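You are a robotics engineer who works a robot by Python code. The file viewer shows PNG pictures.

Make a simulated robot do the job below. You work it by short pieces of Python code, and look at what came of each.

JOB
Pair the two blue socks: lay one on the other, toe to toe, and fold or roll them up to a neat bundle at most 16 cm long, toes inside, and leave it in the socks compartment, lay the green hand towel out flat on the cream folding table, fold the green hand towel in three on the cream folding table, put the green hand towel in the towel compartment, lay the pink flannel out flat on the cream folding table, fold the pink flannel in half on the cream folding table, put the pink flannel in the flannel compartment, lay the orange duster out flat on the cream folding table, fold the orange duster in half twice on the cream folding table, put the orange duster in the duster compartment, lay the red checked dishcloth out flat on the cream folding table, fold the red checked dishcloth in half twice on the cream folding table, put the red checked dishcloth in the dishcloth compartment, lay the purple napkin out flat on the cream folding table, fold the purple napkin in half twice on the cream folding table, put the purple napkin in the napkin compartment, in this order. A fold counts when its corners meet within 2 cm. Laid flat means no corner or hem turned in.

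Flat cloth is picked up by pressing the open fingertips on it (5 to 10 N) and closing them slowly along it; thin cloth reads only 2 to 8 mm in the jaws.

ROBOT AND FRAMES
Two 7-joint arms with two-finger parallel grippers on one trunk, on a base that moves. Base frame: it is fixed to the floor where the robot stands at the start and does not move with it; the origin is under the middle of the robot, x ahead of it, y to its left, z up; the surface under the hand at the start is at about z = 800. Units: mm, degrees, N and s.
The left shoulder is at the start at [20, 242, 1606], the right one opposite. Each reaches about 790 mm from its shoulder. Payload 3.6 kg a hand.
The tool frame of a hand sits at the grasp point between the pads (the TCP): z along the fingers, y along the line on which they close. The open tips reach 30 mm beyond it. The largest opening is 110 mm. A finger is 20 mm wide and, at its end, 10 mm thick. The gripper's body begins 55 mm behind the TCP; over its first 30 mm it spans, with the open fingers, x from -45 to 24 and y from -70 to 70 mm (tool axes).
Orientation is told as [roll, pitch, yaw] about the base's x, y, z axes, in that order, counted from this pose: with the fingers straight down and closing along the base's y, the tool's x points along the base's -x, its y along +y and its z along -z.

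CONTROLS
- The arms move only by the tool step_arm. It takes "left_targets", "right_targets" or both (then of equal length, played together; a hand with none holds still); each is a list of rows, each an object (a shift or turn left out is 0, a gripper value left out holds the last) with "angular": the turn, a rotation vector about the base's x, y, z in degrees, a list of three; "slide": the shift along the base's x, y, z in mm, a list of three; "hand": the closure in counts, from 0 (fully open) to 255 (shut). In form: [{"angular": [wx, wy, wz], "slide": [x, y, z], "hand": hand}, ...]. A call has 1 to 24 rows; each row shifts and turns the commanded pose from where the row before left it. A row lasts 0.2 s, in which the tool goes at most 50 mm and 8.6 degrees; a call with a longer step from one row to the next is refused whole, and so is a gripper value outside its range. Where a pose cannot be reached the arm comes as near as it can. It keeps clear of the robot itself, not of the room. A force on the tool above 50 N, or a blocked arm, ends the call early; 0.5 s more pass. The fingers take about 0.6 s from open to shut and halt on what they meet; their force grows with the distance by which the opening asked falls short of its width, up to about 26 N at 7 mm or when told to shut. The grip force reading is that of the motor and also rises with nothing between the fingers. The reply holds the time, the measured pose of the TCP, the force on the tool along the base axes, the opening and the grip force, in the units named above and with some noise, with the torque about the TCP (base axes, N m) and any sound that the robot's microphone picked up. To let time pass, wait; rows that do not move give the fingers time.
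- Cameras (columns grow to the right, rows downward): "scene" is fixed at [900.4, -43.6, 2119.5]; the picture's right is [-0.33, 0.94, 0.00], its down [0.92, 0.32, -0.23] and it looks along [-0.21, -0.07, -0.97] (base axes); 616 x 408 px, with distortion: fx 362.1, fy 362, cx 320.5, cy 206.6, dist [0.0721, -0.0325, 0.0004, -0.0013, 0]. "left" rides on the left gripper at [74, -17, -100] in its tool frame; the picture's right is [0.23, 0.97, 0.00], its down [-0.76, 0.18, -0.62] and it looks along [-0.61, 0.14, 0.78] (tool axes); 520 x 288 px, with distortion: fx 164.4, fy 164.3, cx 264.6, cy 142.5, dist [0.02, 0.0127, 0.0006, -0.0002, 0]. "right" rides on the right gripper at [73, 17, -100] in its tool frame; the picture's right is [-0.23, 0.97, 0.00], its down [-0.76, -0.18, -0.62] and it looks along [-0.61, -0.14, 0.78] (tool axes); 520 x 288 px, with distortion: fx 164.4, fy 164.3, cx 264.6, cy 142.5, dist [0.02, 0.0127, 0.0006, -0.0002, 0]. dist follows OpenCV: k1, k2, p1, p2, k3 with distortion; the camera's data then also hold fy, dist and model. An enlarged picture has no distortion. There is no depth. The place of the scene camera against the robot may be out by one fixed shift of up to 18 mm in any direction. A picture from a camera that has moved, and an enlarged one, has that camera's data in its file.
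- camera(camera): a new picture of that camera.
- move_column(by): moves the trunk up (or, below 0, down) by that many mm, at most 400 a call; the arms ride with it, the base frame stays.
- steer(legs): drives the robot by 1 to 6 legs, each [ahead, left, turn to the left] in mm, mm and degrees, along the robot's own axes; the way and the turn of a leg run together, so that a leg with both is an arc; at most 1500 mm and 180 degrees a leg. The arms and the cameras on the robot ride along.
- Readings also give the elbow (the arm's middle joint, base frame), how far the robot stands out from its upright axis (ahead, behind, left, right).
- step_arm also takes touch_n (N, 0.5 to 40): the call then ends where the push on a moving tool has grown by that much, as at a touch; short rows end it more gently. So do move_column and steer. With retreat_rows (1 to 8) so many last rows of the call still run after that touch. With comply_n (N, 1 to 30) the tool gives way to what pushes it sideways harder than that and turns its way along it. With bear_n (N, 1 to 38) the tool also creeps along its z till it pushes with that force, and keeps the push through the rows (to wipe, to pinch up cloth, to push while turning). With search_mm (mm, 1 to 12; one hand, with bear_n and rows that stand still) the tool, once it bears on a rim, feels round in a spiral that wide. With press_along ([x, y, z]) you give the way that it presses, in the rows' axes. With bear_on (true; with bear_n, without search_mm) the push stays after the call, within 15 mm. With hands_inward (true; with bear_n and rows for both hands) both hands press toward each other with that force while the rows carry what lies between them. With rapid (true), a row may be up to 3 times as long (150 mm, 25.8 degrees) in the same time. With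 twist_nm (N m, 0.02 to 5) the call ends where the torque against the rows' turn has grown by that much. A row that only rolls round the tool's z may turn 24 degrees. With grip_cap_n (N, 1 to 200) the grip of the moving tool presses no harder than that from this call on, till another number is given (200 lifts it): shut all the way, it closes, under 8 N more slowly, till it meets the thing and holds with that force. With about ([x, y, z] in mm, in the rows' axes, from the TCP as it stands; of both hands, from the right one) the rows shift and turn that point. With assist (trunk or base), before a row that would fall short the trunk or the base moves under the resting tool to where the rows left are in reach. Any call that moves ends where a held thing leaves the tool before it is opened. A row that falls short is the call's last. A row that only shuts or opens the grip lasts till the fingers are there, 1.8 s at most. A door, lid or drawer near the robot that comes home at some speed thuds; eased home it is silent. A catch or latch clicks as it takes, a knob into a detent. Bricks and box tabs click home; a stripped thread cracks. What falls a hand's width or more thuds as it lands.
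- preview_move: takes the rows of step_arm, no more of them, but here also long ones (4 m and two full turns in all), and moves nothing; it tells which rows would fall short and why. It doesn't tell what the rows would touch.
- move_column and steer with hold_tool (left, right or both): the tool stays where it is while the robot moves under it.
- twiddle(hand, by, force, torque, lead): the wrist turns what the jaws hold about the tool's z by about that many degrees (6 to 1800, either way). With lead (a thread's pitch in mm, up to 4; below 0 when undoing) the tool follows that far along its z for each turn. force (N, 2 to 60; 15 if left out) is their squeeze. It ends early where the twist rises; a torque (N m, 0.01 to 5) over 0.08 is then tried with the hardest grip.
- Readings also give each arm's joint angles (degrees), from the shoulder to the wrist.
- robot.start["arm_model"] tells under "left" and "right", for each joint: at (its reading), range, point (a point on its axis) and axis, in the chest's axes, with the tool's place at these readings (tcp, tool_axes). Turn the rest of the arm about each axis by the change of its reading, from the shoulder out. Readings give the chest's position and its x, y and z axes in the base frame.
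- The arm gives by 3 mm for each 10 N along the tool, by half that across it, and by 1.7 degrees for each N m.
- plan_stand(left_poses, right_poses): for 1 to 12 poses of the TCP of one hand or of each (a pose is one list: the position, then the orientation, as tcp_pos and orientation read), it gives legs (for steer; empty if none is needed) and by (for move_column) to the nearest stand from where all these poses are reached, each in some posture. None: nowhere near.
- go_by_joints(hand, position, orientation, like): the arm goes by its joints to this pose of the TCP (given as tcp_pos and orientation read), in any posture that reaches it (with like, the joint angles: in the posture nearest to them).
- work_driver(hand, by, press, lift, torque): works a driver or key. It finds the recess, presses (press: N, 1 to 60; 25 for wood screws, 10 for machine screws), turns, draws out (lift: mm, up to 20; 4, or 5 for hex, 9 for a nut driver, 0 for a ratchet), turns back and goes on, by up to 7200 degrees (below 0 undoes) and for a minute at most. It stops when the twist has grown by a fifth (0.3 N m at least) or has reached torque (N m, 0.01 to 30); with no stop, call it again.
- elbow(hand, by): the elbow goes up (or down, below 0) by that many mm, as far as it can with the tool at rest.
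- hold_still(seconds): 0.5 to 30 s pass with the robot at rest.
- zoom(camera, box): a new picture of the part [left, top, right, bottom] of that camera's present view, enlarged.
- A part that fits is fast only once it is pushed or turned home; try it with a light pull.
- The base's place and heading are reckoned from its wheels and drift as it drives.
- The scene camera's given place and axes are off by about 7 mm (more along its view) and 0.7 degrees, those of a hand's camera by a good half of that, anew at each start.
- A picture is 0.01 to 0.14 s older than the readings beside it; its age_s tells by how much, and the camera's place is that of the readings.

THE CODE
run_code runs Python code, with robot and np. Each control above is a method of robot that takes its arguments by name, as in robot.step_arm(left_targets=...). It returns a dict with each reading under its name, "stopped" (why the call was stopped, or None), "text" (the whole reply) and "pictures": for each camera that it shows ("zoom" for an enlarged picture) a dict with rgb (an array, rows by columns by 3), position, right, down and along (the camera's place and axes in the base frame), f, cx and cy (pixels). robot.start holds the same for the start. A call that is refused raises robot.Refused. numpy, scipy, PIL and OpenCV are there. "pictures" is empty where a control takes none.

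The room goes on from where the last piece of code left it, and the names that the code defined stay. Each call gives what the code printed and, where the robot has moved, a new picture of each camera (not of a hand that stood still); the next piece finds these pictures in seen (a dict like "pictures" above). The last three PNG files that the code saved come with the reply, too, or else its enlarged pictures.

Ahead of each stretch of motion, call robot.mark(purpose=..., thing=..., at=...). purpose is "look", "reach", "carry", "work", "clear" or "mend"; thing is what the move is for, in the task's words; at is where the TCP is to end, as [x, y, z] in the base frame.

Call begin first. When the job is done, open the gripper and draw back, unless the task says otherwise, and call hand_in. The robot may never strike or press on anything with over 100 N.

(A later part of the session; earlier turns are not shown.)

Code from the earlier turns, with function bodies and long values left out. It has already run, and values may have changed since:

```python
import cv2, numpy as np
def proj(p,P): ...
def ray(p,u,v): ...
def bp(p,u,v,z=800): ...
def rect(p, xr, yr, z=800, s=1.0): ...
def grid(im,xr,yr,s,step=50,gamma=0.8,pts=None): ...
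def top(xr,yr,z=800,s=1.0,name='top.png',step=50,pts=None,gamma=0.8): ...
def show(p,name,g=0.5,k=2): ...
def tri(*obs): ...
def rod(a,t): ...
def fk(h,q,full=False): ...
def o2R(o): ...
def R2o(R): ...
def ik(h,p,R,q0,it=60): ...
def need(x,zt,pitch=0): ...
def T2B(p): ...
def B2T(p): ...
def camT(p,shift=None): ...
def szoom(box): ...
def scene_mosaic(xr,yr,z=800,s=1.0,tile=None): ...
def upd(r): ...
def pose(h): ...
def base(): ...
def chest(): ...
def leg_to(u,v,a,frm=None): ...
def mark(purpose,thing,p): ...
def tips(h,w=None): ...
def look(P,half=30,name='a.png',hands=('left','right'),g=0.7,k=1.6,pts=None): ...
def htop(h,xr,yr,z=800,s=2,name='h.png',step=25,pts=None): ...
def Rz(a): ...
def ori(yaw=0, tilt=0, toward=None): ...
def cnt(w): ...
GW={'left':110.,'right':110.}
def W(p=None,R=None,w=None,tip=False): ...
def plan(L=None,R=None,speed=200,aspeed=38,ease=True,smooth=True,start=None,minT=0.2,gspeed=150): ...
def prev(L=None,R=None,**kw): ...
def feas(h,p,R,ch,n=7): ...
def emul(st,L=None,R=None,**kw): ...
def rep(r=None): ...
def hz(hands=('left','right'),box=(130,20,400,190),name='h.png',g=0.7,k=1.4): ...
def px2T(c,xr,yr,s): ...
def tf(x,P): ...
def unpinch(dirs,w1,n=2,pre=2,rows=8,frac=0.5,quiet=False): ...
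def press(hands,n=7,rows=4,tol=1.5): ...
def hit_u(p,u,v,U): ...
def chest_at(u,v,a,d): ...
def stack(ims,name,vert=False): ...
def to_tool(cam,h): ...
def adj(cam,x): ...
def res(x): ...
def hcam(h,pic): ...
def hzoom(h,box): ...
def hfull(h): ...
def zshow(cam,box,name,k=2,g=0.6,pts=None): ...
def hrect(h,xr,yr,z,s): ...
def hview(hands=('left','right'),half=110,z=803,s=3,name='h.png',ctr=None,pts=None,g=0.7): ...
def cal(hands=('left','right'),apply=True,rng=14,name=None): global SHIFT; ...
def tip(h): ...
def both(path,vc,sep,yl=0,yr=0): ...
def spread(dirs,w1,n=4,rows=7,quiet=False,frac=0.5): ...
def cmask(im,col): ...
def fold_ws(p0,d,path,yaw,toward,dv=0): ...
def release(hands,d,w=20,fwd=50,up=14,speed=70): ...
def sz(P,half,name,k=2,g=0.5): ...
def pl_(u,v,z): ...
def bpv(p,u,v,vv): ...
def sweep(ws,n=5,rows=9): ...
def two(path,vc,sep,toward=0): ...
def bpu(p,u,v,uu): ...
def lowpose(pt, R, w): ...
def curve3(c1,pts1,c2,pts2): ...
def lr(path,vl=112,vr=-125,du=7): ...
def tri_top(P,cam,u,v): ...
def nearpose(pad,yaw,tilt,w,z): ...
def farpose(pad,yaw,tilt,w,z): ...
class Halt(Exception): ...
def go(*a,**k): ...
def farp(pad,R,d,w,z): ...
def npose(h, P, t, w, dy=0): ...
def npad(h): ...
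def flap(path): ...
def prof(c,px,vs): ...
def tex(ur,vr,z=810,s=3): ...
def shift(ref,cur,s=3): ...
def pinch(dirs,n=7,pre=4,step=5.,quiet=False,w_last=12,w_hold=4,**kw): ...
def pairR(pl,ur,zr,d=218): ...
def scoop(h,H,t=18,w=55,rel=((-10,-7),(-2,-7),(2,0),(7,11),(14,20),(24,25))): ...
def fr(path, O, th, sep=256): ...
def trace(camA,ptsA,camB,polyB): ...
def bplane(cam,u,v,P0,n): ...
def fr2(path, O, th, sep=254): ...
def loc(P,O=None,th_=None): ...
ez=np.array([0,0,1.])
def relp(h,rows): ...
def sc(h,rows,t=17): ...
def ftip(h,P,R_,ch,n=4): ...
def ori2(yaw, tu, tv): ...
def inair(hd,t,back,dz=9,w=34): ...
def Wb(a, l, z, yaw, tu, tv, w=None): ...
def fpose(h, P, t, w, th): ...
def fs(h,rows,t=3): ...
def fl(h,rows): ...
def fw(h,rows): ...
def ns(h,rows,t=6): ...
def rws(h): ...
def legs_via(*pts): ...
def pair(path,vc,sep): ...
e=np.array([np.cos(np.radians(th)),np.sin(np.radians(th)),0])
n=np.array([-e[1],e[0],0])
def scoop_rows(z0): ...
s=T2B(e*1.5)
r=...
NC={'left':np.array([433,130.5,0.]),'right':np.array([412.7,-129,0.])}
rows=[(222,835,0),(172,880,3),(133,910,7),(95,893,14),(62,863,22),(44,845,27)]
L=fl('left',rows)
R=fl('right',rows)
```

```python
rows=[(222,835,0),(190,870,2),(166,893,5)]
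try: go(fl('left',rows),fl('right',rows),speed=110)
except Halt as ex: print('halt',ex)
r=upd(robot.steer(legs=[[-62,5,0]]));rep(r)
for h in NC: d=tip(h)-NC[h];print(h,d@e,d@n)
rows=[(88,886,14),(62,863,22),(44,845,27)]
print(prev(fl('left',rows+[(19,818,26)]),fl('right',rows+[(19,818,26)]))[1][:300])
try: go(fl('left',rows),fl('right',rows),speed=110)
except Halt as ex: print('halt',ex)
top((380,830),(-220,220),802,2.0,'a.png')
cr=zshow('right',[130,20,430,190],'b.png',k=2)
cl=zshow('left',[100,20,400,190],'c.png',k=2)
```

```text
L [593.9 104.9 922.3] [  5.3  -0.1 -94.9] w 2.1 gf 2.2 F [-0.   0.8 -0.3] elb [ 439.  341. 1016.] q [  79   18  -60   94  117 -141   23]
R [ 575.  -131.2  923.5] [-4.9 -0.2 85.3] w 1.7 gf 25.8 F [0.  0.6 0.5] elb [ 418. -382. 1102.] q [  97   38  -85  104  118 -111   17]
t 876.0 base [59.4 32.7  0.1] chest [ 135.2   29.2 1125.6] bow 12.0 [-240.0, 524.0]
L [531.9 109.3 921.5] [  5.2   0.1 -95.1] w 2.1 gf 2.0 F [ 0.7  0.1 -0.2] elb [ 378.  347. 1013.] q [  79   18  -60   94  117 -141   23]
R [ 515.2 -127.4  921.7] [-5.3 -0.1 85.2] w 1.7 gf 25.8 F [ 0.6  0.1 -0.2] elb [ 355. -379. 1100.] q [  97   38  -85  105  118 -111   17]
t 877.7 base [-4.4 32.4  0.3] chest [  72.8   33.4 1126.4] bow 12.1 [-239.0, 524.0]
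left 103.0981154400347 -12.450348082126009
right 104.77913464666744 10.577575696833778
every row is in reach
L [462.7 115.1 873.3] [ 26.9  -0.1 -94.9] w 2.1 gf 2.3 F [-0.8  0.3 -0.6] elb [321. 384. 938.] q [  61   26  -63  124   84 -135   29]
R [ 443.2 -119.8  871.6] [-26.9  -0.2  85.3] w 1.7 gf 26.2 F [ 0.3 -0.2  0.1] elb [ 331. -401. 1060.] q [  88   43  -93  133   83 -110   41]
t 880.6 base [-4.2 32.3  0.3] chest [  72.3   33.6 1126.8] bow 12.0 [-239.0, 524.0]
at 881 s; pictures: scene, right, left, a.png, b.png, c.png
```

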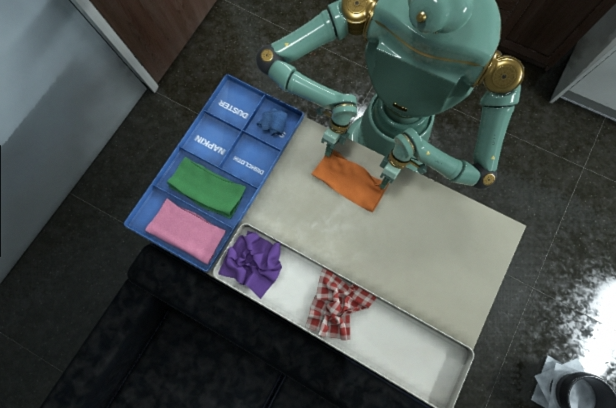

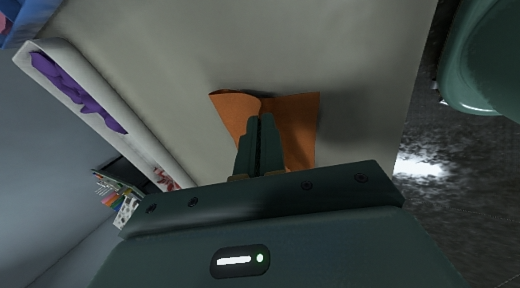

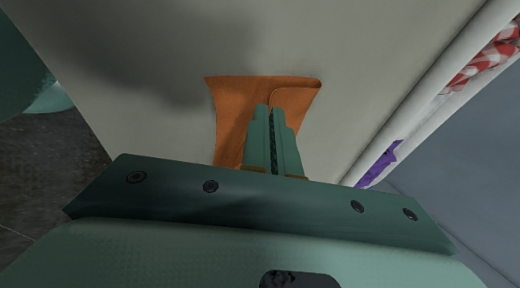

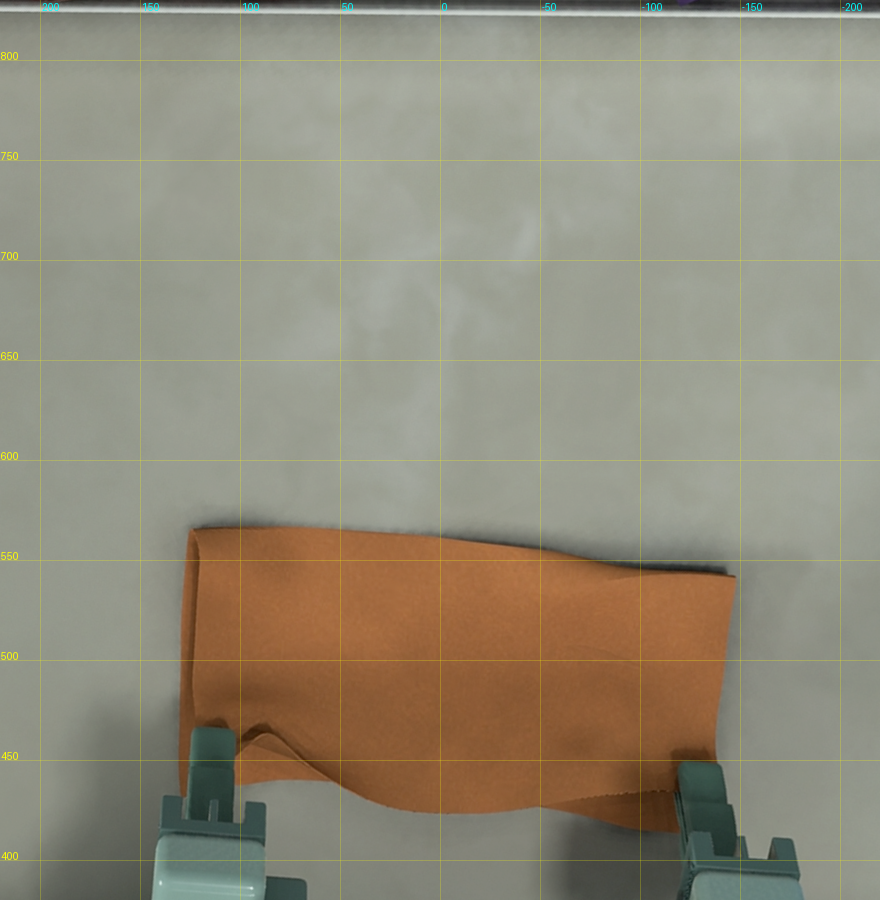

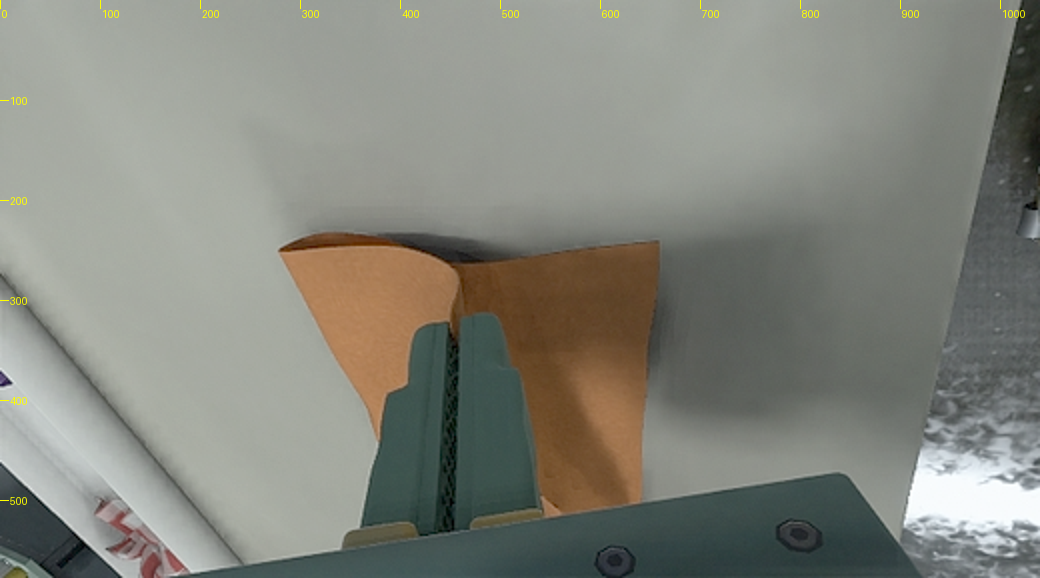

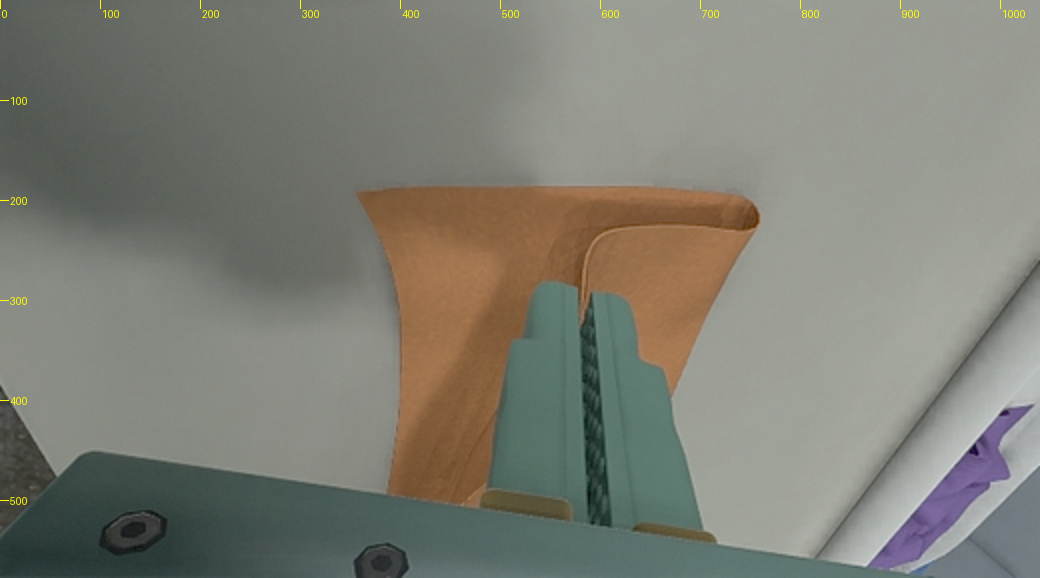

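```python
a=bp(cr,659,241,802);b=bp(cl,357,192,802);print(a,b)
print(bp(cr,279,250,808),bp(cl,760,218,808))
for h,c,p in (('right',cr,(455,335)),('left',cl,(582,322))):
    P,R_=pose(h);q=bplane(c,*p,P,R_[:,1]);print(h,q,R_.T@(q-tip(h)),tip(h))
cr=zshow('right',[210,75,320,140],'b.png',k=2)
cl=zshow('left',[215,65,325,130],'c.png',k=2)
```

```text
[ 415.6 -127.3  802. ] [433.4 133.8 802. ]
[ 556.3 -142.5  808. ] [569.8 123.4 808. ]
right [ 445.9 -137.1  863.5] [ 17.  -0. -21.] [ 456.8 -120.8  844.8]
left [474.6 120.3 850.9] [ 6.2 -0.  -4.9] [476.2 113.9 846.5]
at 881 s; pictures: b.png, c.png
```

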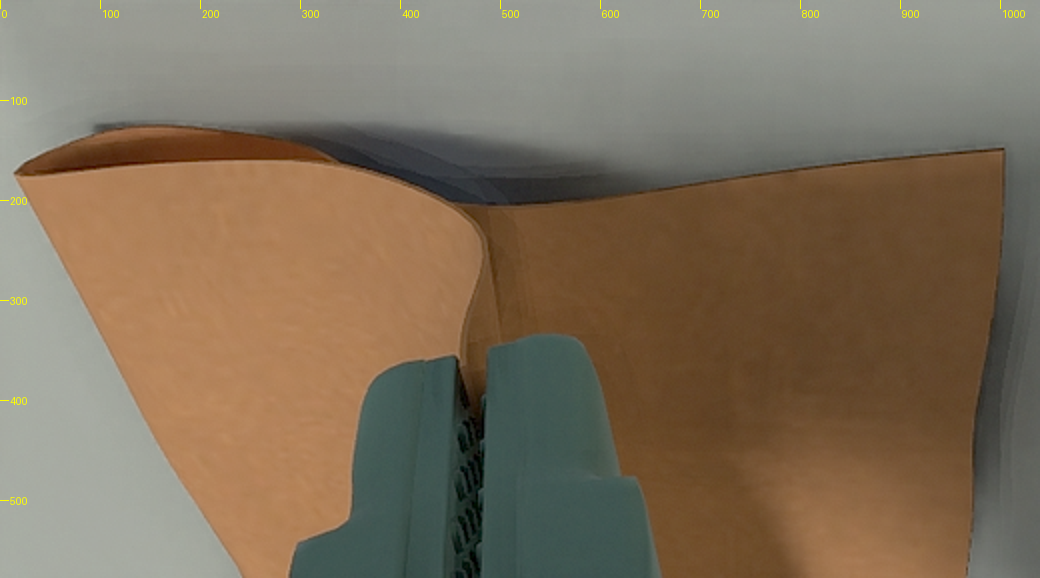

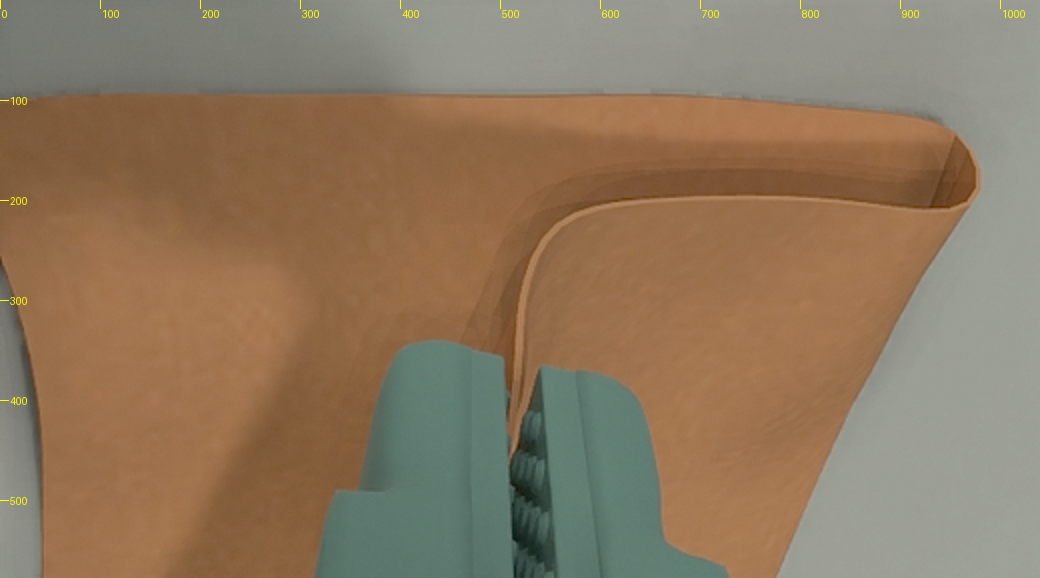

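```python
NC={'left':np.array([433.4,133.8,0.]),'right':np.array([415.6,-127.3,0.])}
LAT={'left':-12.5,'right':13.5}
mark('work','orange duster',[440,120,845])
try: go(fl('left',[(29,829,26),(19,818,26)]),fl('right',[(26,829,26),(14,818,26)]),speed=50)
except Halt as ex: print('halt',ex)
top((380,630),(-200,200),803,2.6,'a.png')
cr=zshow('right',[150,50,370,175],'b.png',k=2)
cl=zshow('left',[170,50,390,175],'c.png',k=2)
```

```text
L [437.9 120.5 843.9] [ 26.2  -0.1 -95. ] w 2.1 gf 1.9 F [-0.2 -0.   0.6] elb [299. 397. 918.] q [  55   27  -65  128   78 -134   29]
R [ 418.  -112.   845.4] [-26.1   0.3  84.6] w 1.7 gf 26.0 F [-1.1 -0.5  0.7] elb [ 334. -392. 1044.] q [  85   41  -96  135   80 -113   47]
t 882.1 base [-4.2 32.3  0.3] chest [  72.5   33.6 1126.3] bow 12.0 [-239.0, 524.0]
at 882 s; pictures: scene, right, left, a.png, b.png, c.png
```

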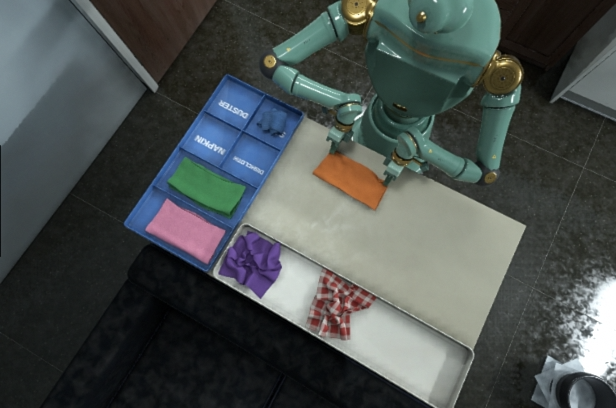

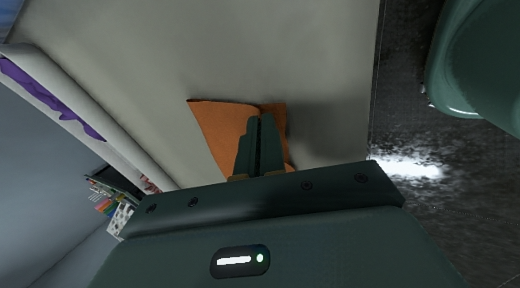

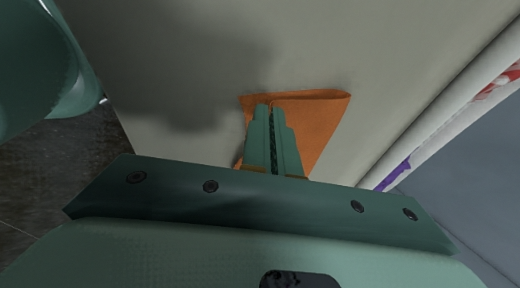

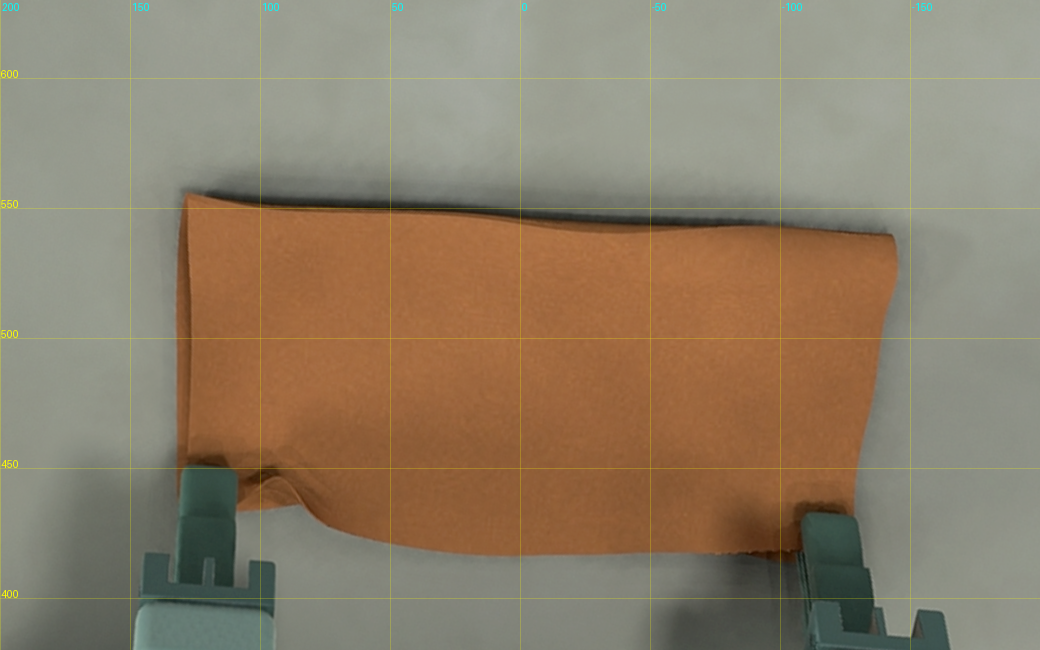

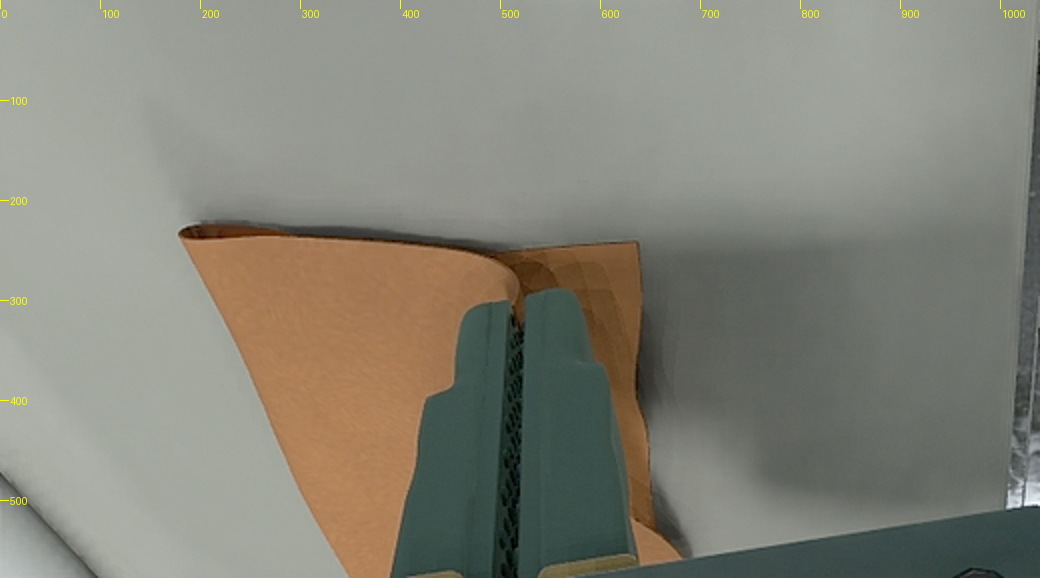

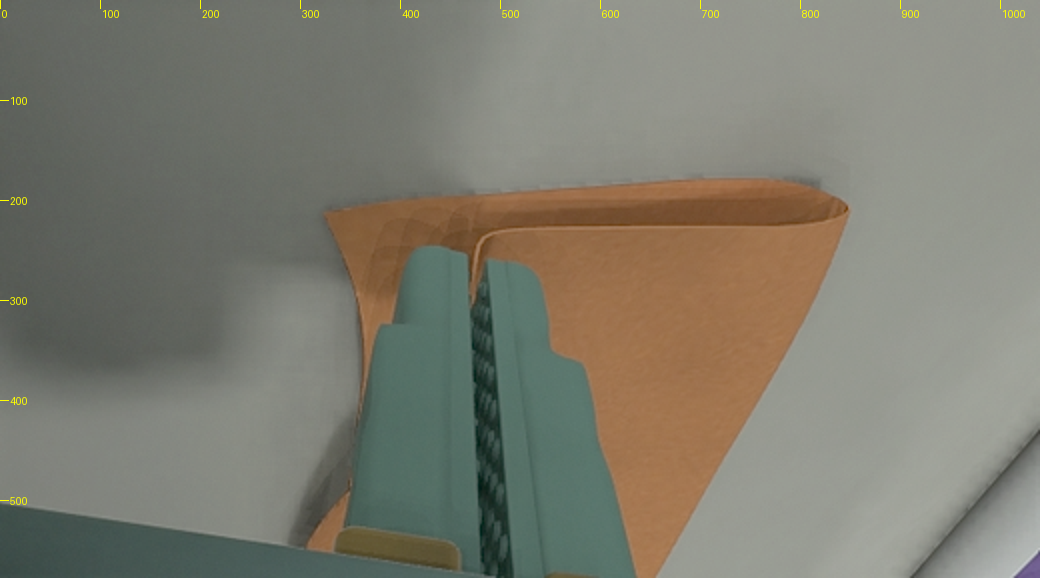

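```python
a=bp(cr,638,242,802);b=bp(cl,324,213,802);print(a,b,tip('right'),tip('left'))
print(bp(cr,179,234,806),bp(cl,850,209,806),bp(cr,495,255,806),bp(cl,490,230,806))
```

```text
[ 411.3 -125.3  802. ] [428.8 134.  802. ] [ 431.1 -113.4  818.5] [451.  119.3 817. ]
[ 539.5 -142.   806. ] [567.  126.7 806. ] [ 442.2 -127.3  806. ] [461. 130. 806.]
at 882 s; pictures: none, as the robot has not moved
```

```python
NC={'left':np.array([429.5,134.5,0.]),'right':np.array([411.5,-126,0.])}
mark('clear','orange duster',[442,120,892])
L=fw('left',[(20,819,25,14),(15,824,23,24),(15,842,15,40),(17,862,8,50)])
R=fw('right',[(17,819,25,14),(12,824,23,24),(13,842,15,40),(17,862,8,50)])
try: go(L,R,speed=50)
except Halt as ex: print('halt',ex)
top((380,630),(-200,200),803,2.6,'a.png')
cr=zshow('right',[100,20,400,190],'b.png',k=2)
cl=zshow('left',[130,20,430,190],'c.png',k=2)
```

```text
L [440.6 121.3 891.9] [  7.8   0.2 -95. ] w 49.9 gf 0.0 F [-0.4  0.1  0. ] elb [350. 391. 988.] q [  72   26  -65  118  116 -141   39]
R [ 426.1 -113.   892.4] [-7.9 -0.1 85.3] w 49.8 gf 0.1 F [ 0.1 -0.1  0.6] elb [ 345. -397. 1085.] q [  94   42  -89  126  109 -109   34]
t 884.3 base [-4.2 32.3  0.3] chest [  72.5   33.5 1126.5] bow 12.0 [-239.0, 524.0]
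at 884 s; pictures: scene, right, left, a.png, b.png, c.png
```

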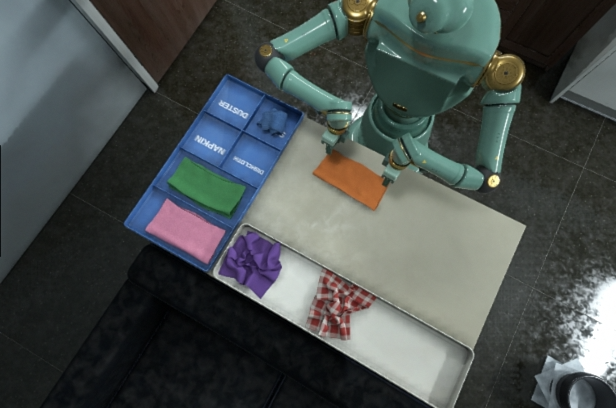

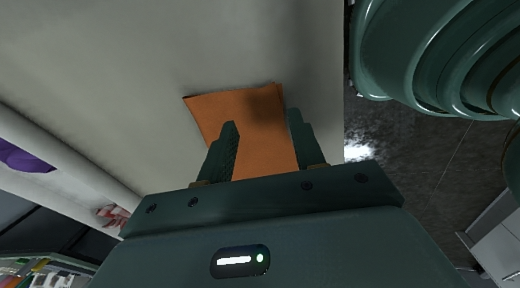

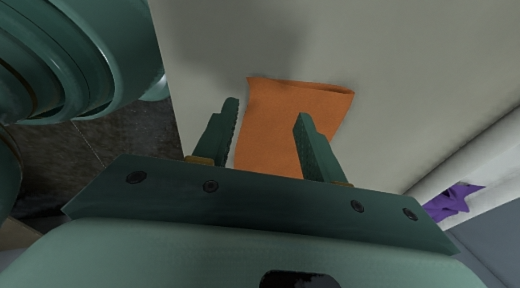

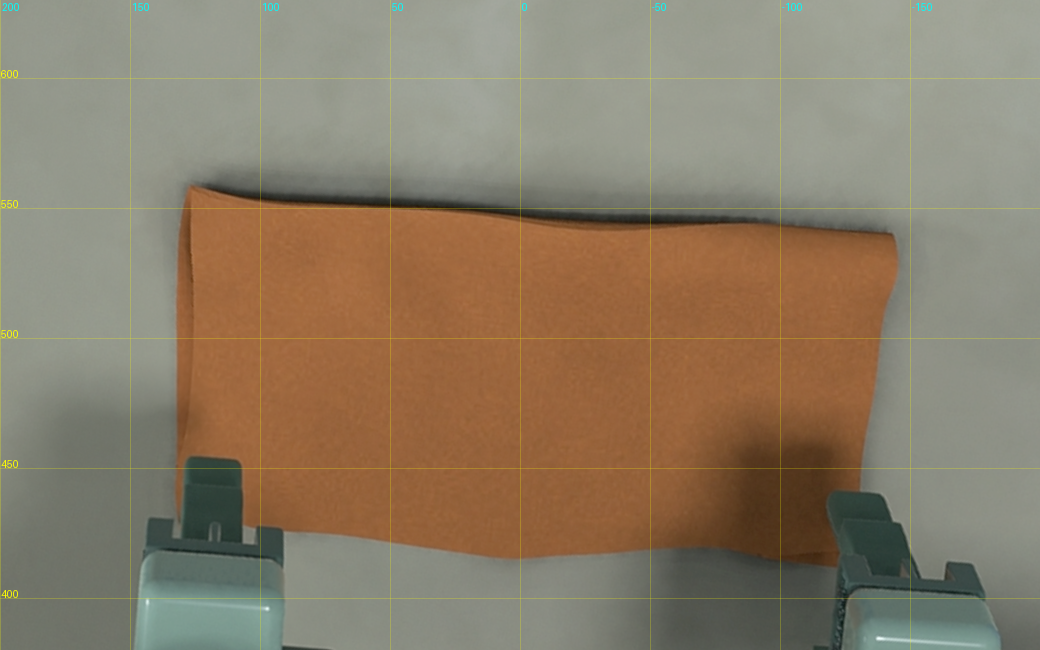

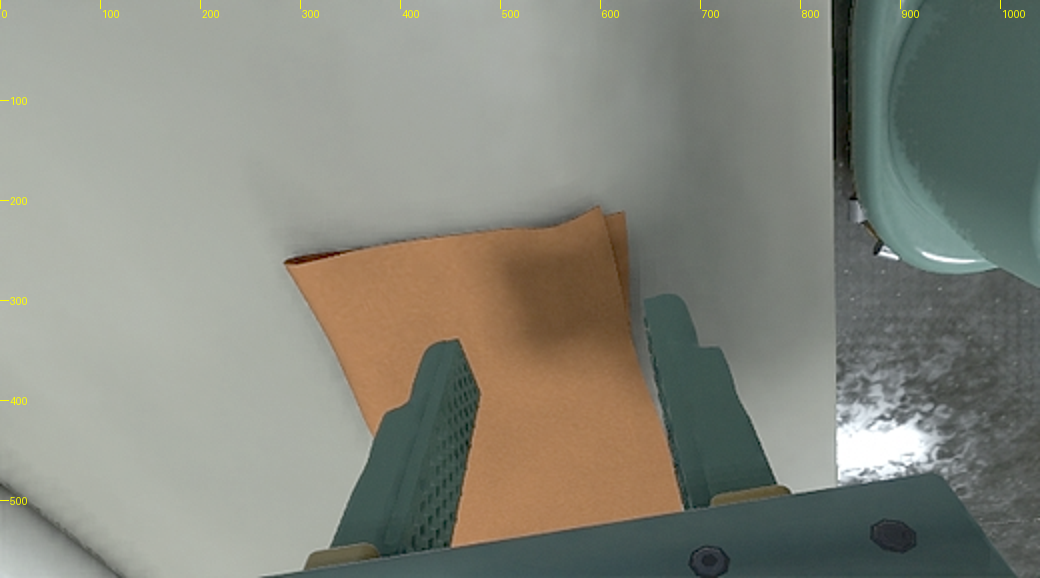

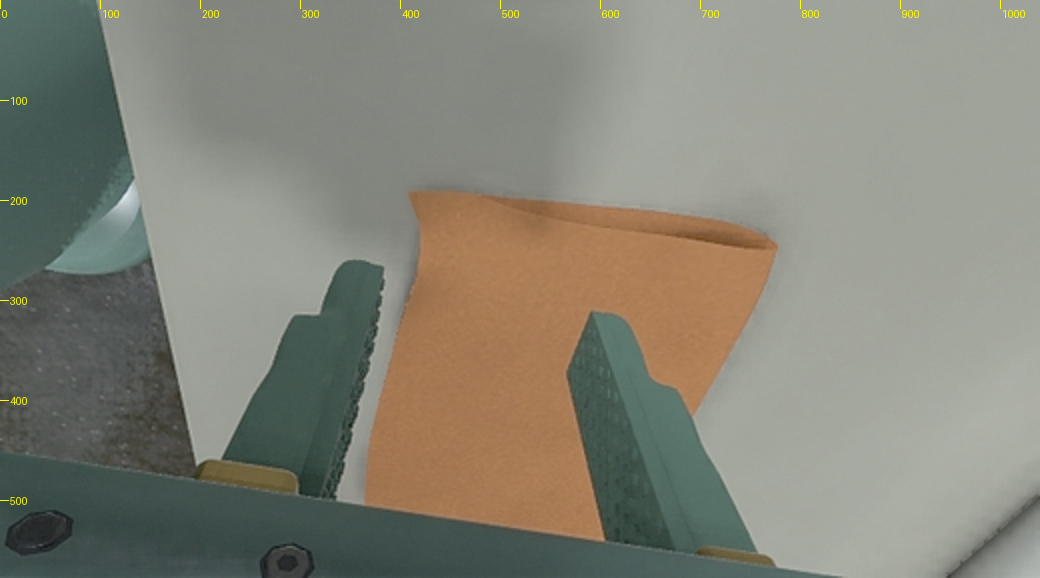

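```python
def dirv(a): return np.array([np.cos(np.radians(a)),np.sin(np.radians(a)),0.])
def spose(P,adv,yaw,t,w):
    a=dirv(adv);b=a*np.cos(np.radians(t))+ez*np.sin(np.radians(t))
    return W(np.array(P,float)+b*w/2,ori(yaw,t,adv),w,tip=True)
def srows(H,adv,yaw,rows): return [spose(np.array(H,float)+dirv(adv)*d+ez*z,adv,yaw,t,w) for d,z,w,t in rows]
def crows(C,adv,yaw,rows): return [W(np.array(C,float)-dirv(adv)*r_[0]+ez*r_[1],ori(yaw,r_[2],adv+180),r_[3] if len(r_)>3 else None,tip=True) for r_ in rows]
print(bp(cr,599,207,804),bp(cr,624,212,802),bp(cr,545,227,803),bp(cr,450,235,803),bp(cr,380,243,803),bp(cr,286,262,805))
print(bp(cl,409,192,803),bp(cl,540,200,802),bp(cl,640,208,802),bp(cl,777,245,805))
H=[470,-135,0];C=[484,131,0]
path=srows(H,83,-7,[(-5,850,56,6),(-5,801,56,6),(21,817,30,7),(21,806,10,7)])+crows(C,87,-4,[(222,835,0),(172,880,3),(133,905,7),(95,890,14),(62,863,22),(44,845,27),(19,820,26)])
parkL=[W([470,260,900],ori(-90,0),tip=True),W([480,340,900],ori(-90,0),tip=True)]
print('R',prev(parkL+[parkL[-1]]*(len(path)-2),path)[1][:400])
parkR=[W([450,-280,930],ori(85,0),tip=True),W([450,-340,930],ori(85,0),tip=True)]
print('L',prev(path,parkR+[parkR[-1]]*(len(path)-2))[1][:400])
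```

```text
[ 420.2 -130.7  804. ] [ 412.9 -126.3  802. ] [ 440.3 -128.7  803. ] [ 474.5 -134.9  803. ] [ 501.7 -139.   803. ] [ 541.2 -142.5  805. ]
[429.2 134.3 803. ] [472.1 135.4 802. ] [507.6 136.1 802. ] [563.1 128.7 805. ]
R right hand would fall short: row 13 (row 13: joint 2 at its end (1 is at the shoulder); short by 10.0 mm and 0.0 degrees; no clear posture reaches the last pose from here; it does with the base 100.0 mm ahead and 0.0 to the left and the trunk moved by -150.0; with assist the robot looks for a place from which the rows are in reach)
L every row is in reach
at 884 s; pictures: scene
```

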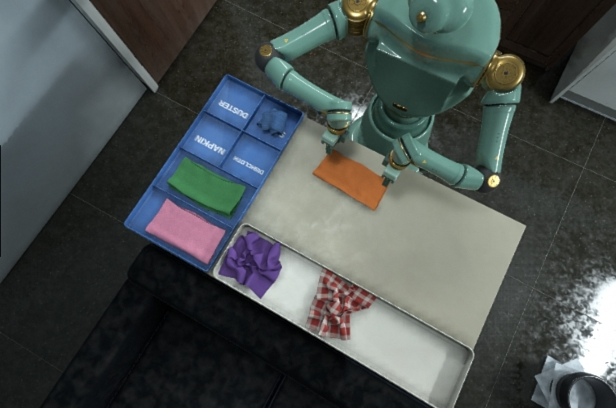

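```python
H=np.array([472,-134.5,0]);adv=81.;yw=-9.
mark('reach','orange duster',[476,-115,836])
L=[W([460,30,880],ori(-60,0),56,tip=True)]+srows(H,adv,yw,[(-5,850,56,6),(-5,812,56,6)])
R=[W([450,-230,900],ori(85,0),tip=True),W([465,-310,915],ori(85,0),tip=True),W([465,-310,915],ori(85,0),tip=True)]
go(L,R,speed=200)
T=tips('left').reshape(-1,3).copy();T[:,2]-=11
cl=zshow('left',[150,30,390,170],'c.png',k=2,pts=list(T))
top((380,630),(-200,200),803,2.6,'a.png');
```

```text
L [ 475.5 -114.4  845.1] [ 6.1  0.  -9.2] w 55.9 gf 0.1 F [ 0.6  0.8 -0.6] elb [ 359.  135. 1047.] q [  86  -22  -85   52  108 -117  103]
R [ 465.4 -310.8  944.1] [-0.2  0.  85. ] w 49.8 gf 0.3 F [-0.3 -0.8 -0.6] elb [ 235. -485. 1111.] q [  97   68  -82  112  128 -116   -3]
t 887.6 base [-4.2 32.3  0.3] chest [  73.    32.5 1125.2] bow 12.1 [-239.0, 524.0]
at 888 s; pictures: scene, right, left, c.png, a.png
```

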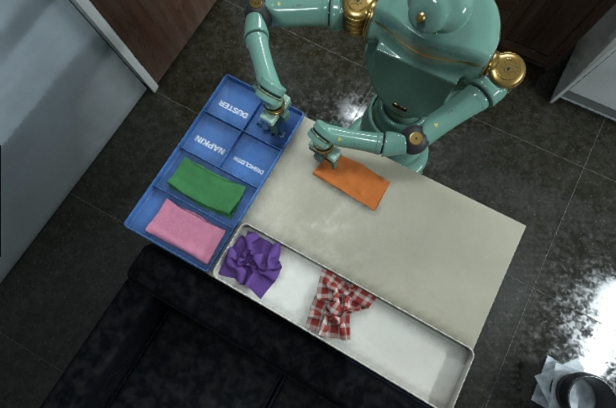

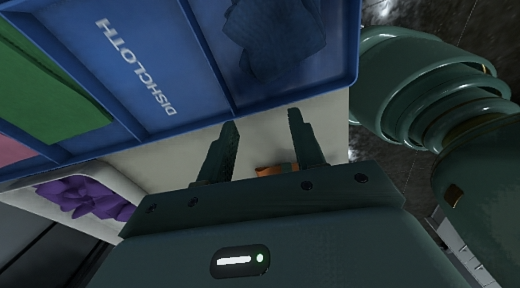

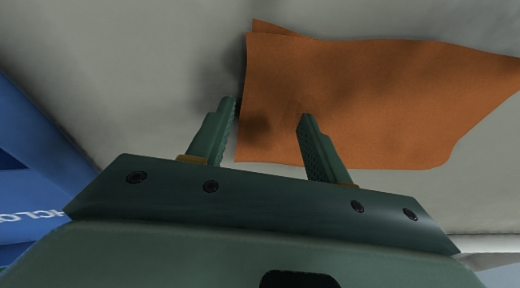

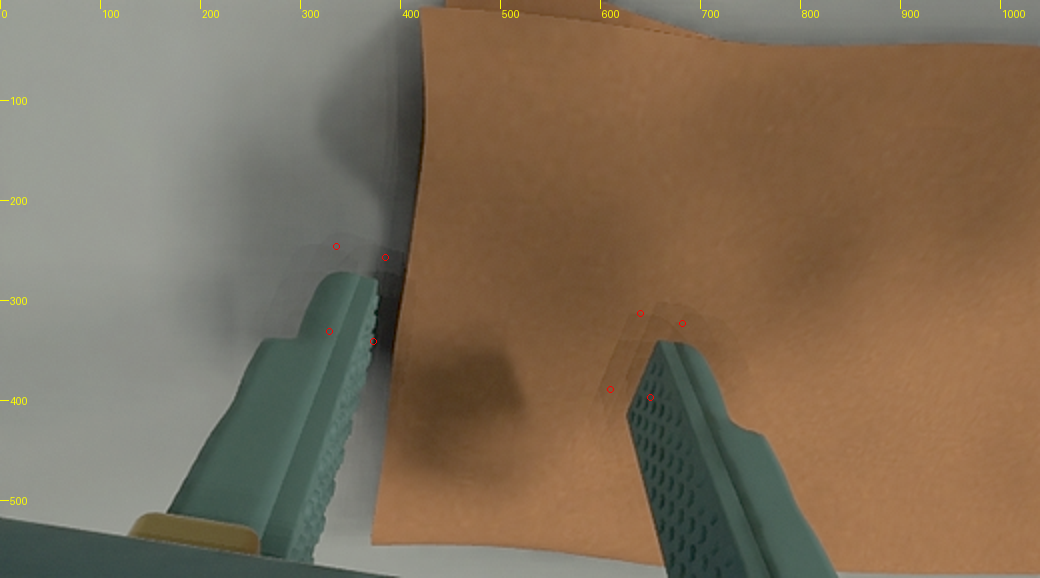

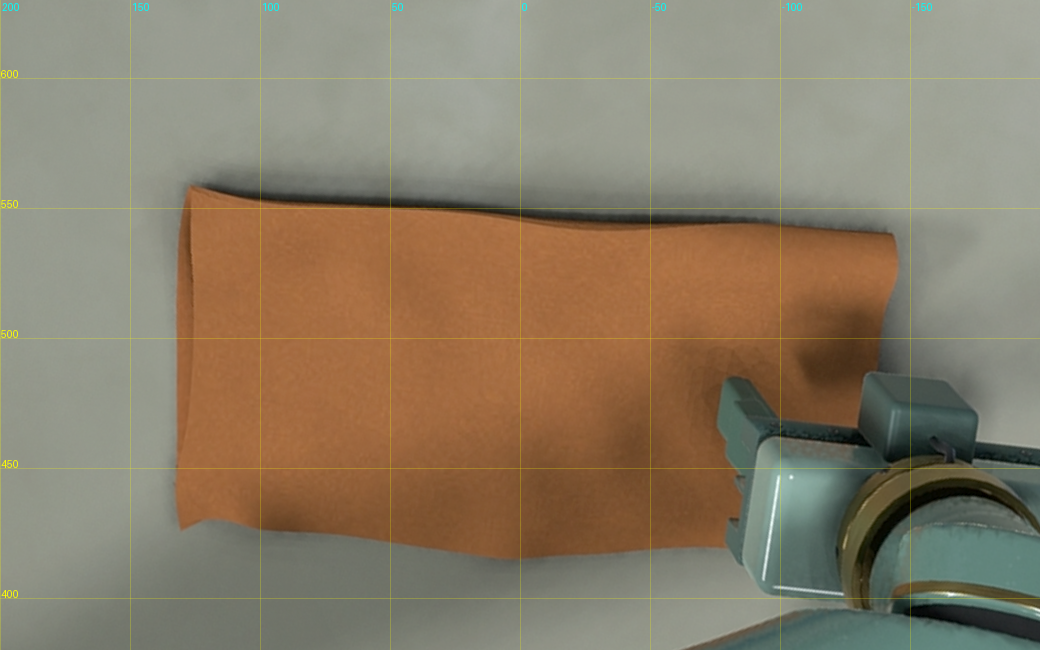

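```python
mark('work','orange duster',[477,-98,848])
go(srows(H,adv,yw,[(-5,802,56,5.5)]),None,speed=40,quiet=True)
r=press(['left'],n=2,rows=2);rep(r)
T=tips('left');z0=T[:,:2,2].min();print(z0)
z0=min(z0+0.1,801.2)
go(srows(H,adv,yw,[(-2,z0,56,5.5),(5,z0,56,5.5),(9,804.5,56,6),(13,809,54,7),(18,814,44,7),(23,817,34,7)]),None,speed=25)
cl=zshow('left',[170,20,350,140],'c.png',k=2)
cr=zshow('right',[220,130,330,190],'b.png',k=2)
```

```text
L [ 475.9 -115.5  833.2] [ 5.5 -0.4 -8.7] w 55.9 gf 0.0 F [-0.1  0.5 -0.3] elb [ 360.  136. 1039.] q [  85  -22  -85   52  106 -114  102]
R [ 465.4 -310.8  943.9] [-0.2  0.  85. ] w 49.8 gf 0.1 F [-0.3 -0.6  0.5] elb [ 235. -485. 1111.] q [  97   68  -82  112  128 -116   -3]
t 888.9 base [-4.2 32.3  0.3] chest [  73.    32.4 1125.2] bow 12.1 [-239.0, 524.0]
800.590205658791
L [476.6 -98.2 848.2] [ 7.4  0.3 -9. ] w 33.8 gf 0.0 F [-0.4  0.2  1. ] elb [ 369.  148. 1048.] q [  87  -19  -86   56  110 -119  106]
R [ 465.4 -310.7  943.9] [-0.2  0.  85. ] w 49.8 gf 0.1 F [-0.3  0.1  0.5] elb [ 235. -485. 1111.] q [  97   68  -82  112  128 -116   -3]
t 891.3 base [-4.2 32.3  0.3] chest [  73.    32.5 1125.2] bow 12.1 [-239.0, 524.0]
at 891 s; pictures: scene, left, c.png, b.png
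```

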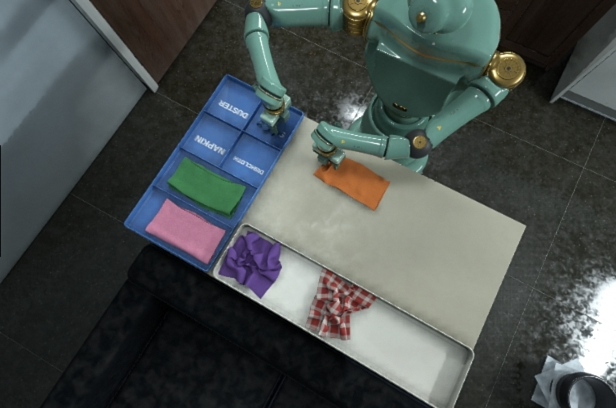

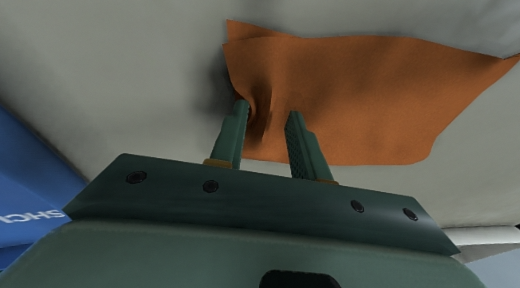

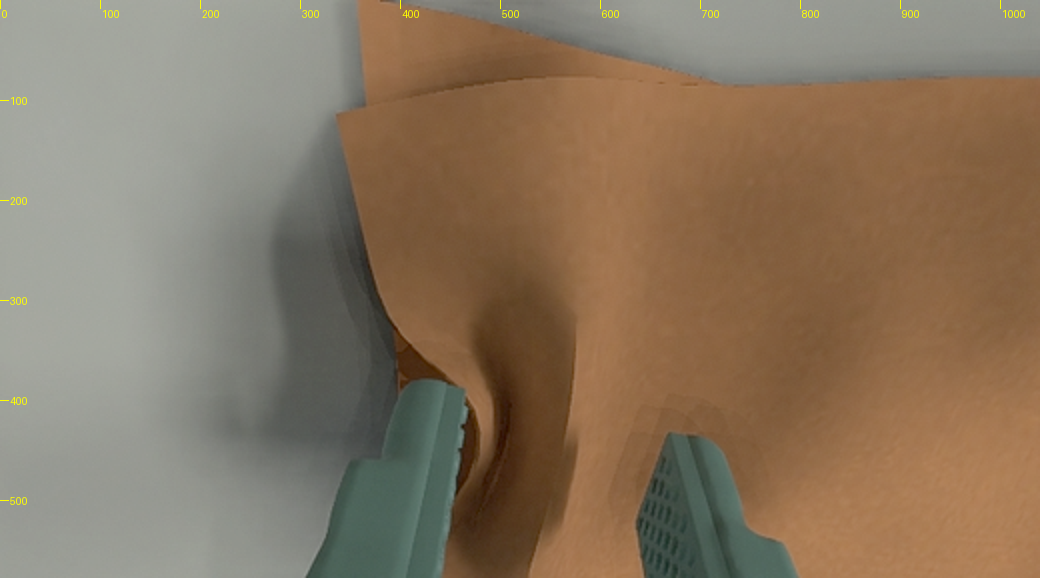

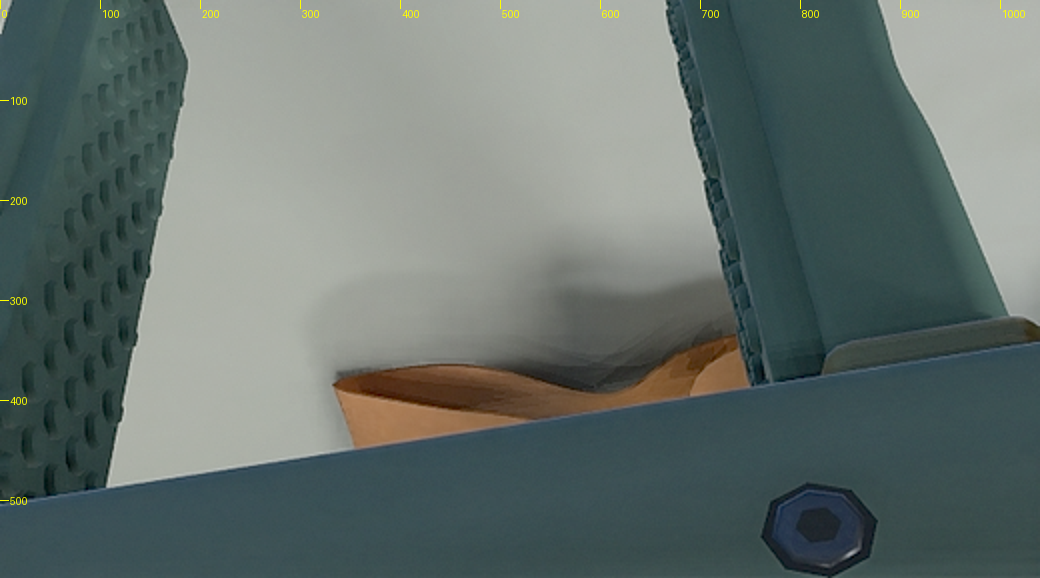

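```python
cl=zshow('left',[205,70,295,135],'c.png',k=2,g=0.45)
sz([476,-125,810],30,'a.png');
```

```text
at 891 s; pictures: c.png, a.png
```

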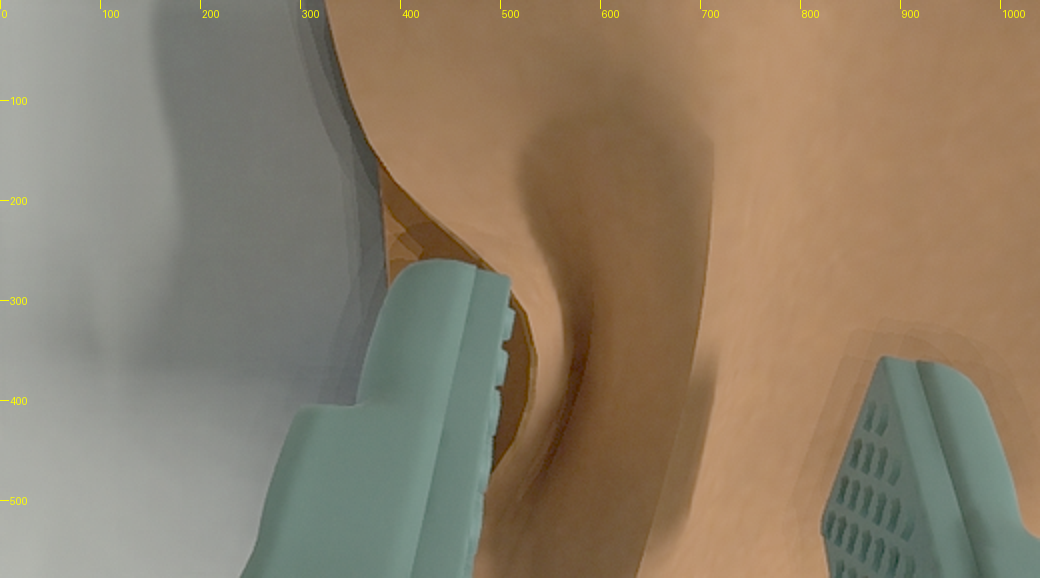

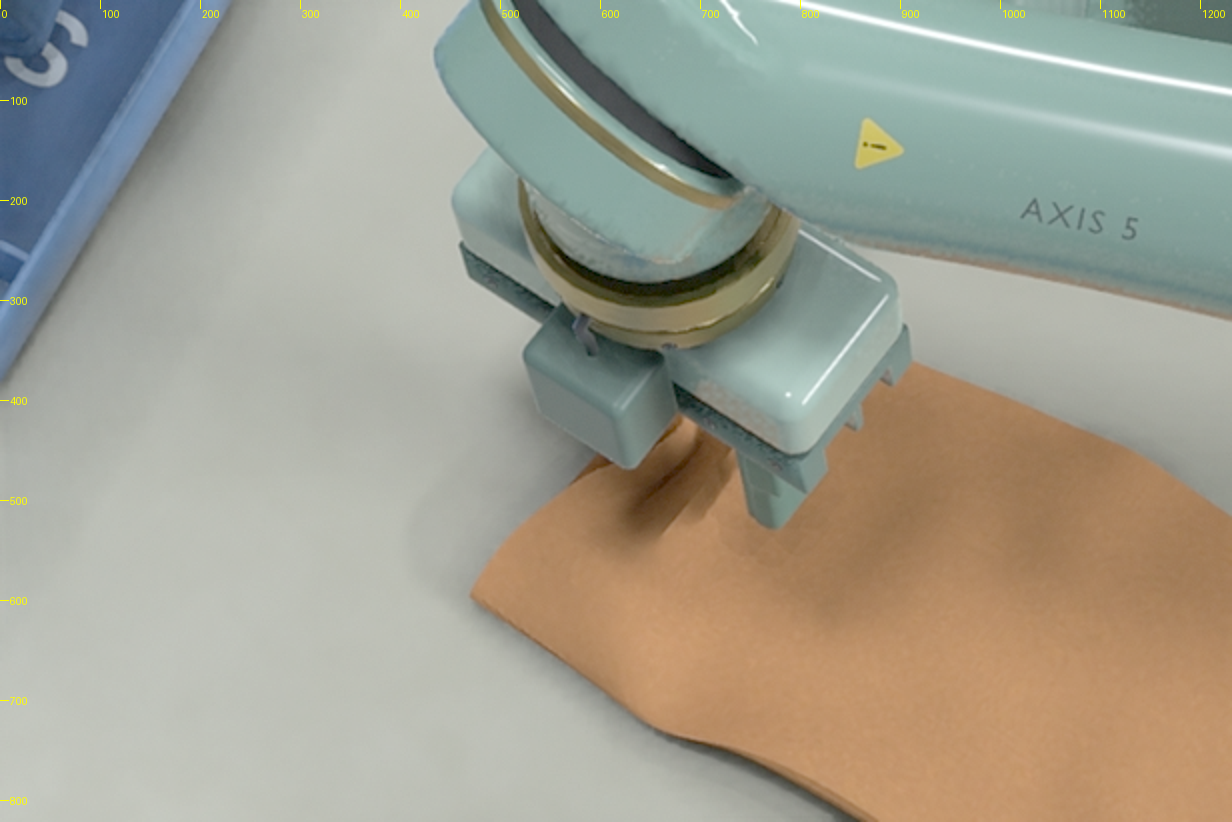

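```python
a=dirv(adv)
for p in [(379,170),(387,280)]:
    for z in (802,806,810):
        q=bp(cl,*p,z);print(p,q.round(1),round((q-H)@a,1))
cr=zshow('right',[220,130,330,190],None,k=2)
for p in [(590,391),(450,365),(333,385),(700,345)]:
    for z in (802,808): q=bp(cr,*p,z);print(p,q.round(1),round((q-H)@a,1))
print(tips('left')[0])
```

```text
(379, 170) [ 460.2 -121.2  802. ] 11.3
(379, 170) [ 458.6 -121.   806. ] 11.2
(379, 170) [ 457.  -120.9  810. ] 11.1
(387, 280) [ 471.6 -120.9  802. ] 13.4
(387, 280) [ 469.6 -120.8  806. ] 13.2
(387, 280) [ 467.7 -120.7  810. ] 13.0
(590, 391) [ 485.8 -119.4  802. ] 17.1
(590, 391) [ 484.6 -126.1  808. ] 10.3
(450, 365) [ 514.  -137.7  802. ] 3.4
(450, 365) [ 512.1 -143.9  808. ] -3.0
(333, 385) [ 541.7 -139.6  802. ] 5.9
(333, 385) [ 539.1 -145.8  808. ] -0.6
(700, 345) [ 458.5 -126.6  802. ] 5.6
(700, 345) [ 457.9 -133.1  808. ] -0.8
[[ 484.3 -112.4  816.2]
 [ 464.6 -109.3  816.3]
 [ 463.  -119.1  815. ]
 [ 482.8 -122.2  814.9]]
at 891 s; pictures: 2532_zoom.png
```

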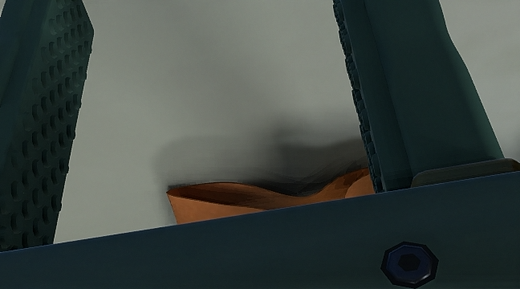

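```python
mark('mend','orange duster',[476,-112,834])
go(srows(H,adv,yw,[(15,815,44,7),(6,812,54,7),(-1,806,56,6),(-2,800.5,56,5.5)]),None,speed=30)
cl=zshow('left',[170,10,350,130],'c.png',k=2)
cr=zshow('right',[220,130,330,190],'b.png',k=2)
```

```text
L [ 476.2 -111.2  834.8] [ 5.2  0.1 -9. ] w 55.9 gf 0.0 F [ 0.4 -0.3 -0.5] elb [ 364.  141. 1036.] q [  85  -20  -85   53  106 -115  102]
R [ 465.4 -310.7  943.9] [-0.2  0.  85. ] w 49.8 gf 0.0 F [ 0.9  0.1 -0.1] elb [ 235. -485. 1111.] q [  97   68  -82  112  128 -116   -3]
t 892.9 base [-4.2 32.3  0.3] chest [  73.    32.4 1125.2] bow 12.1 [-239.0, 524.0]
at 893 s; pictures: scene, left, c.png, b.png
```

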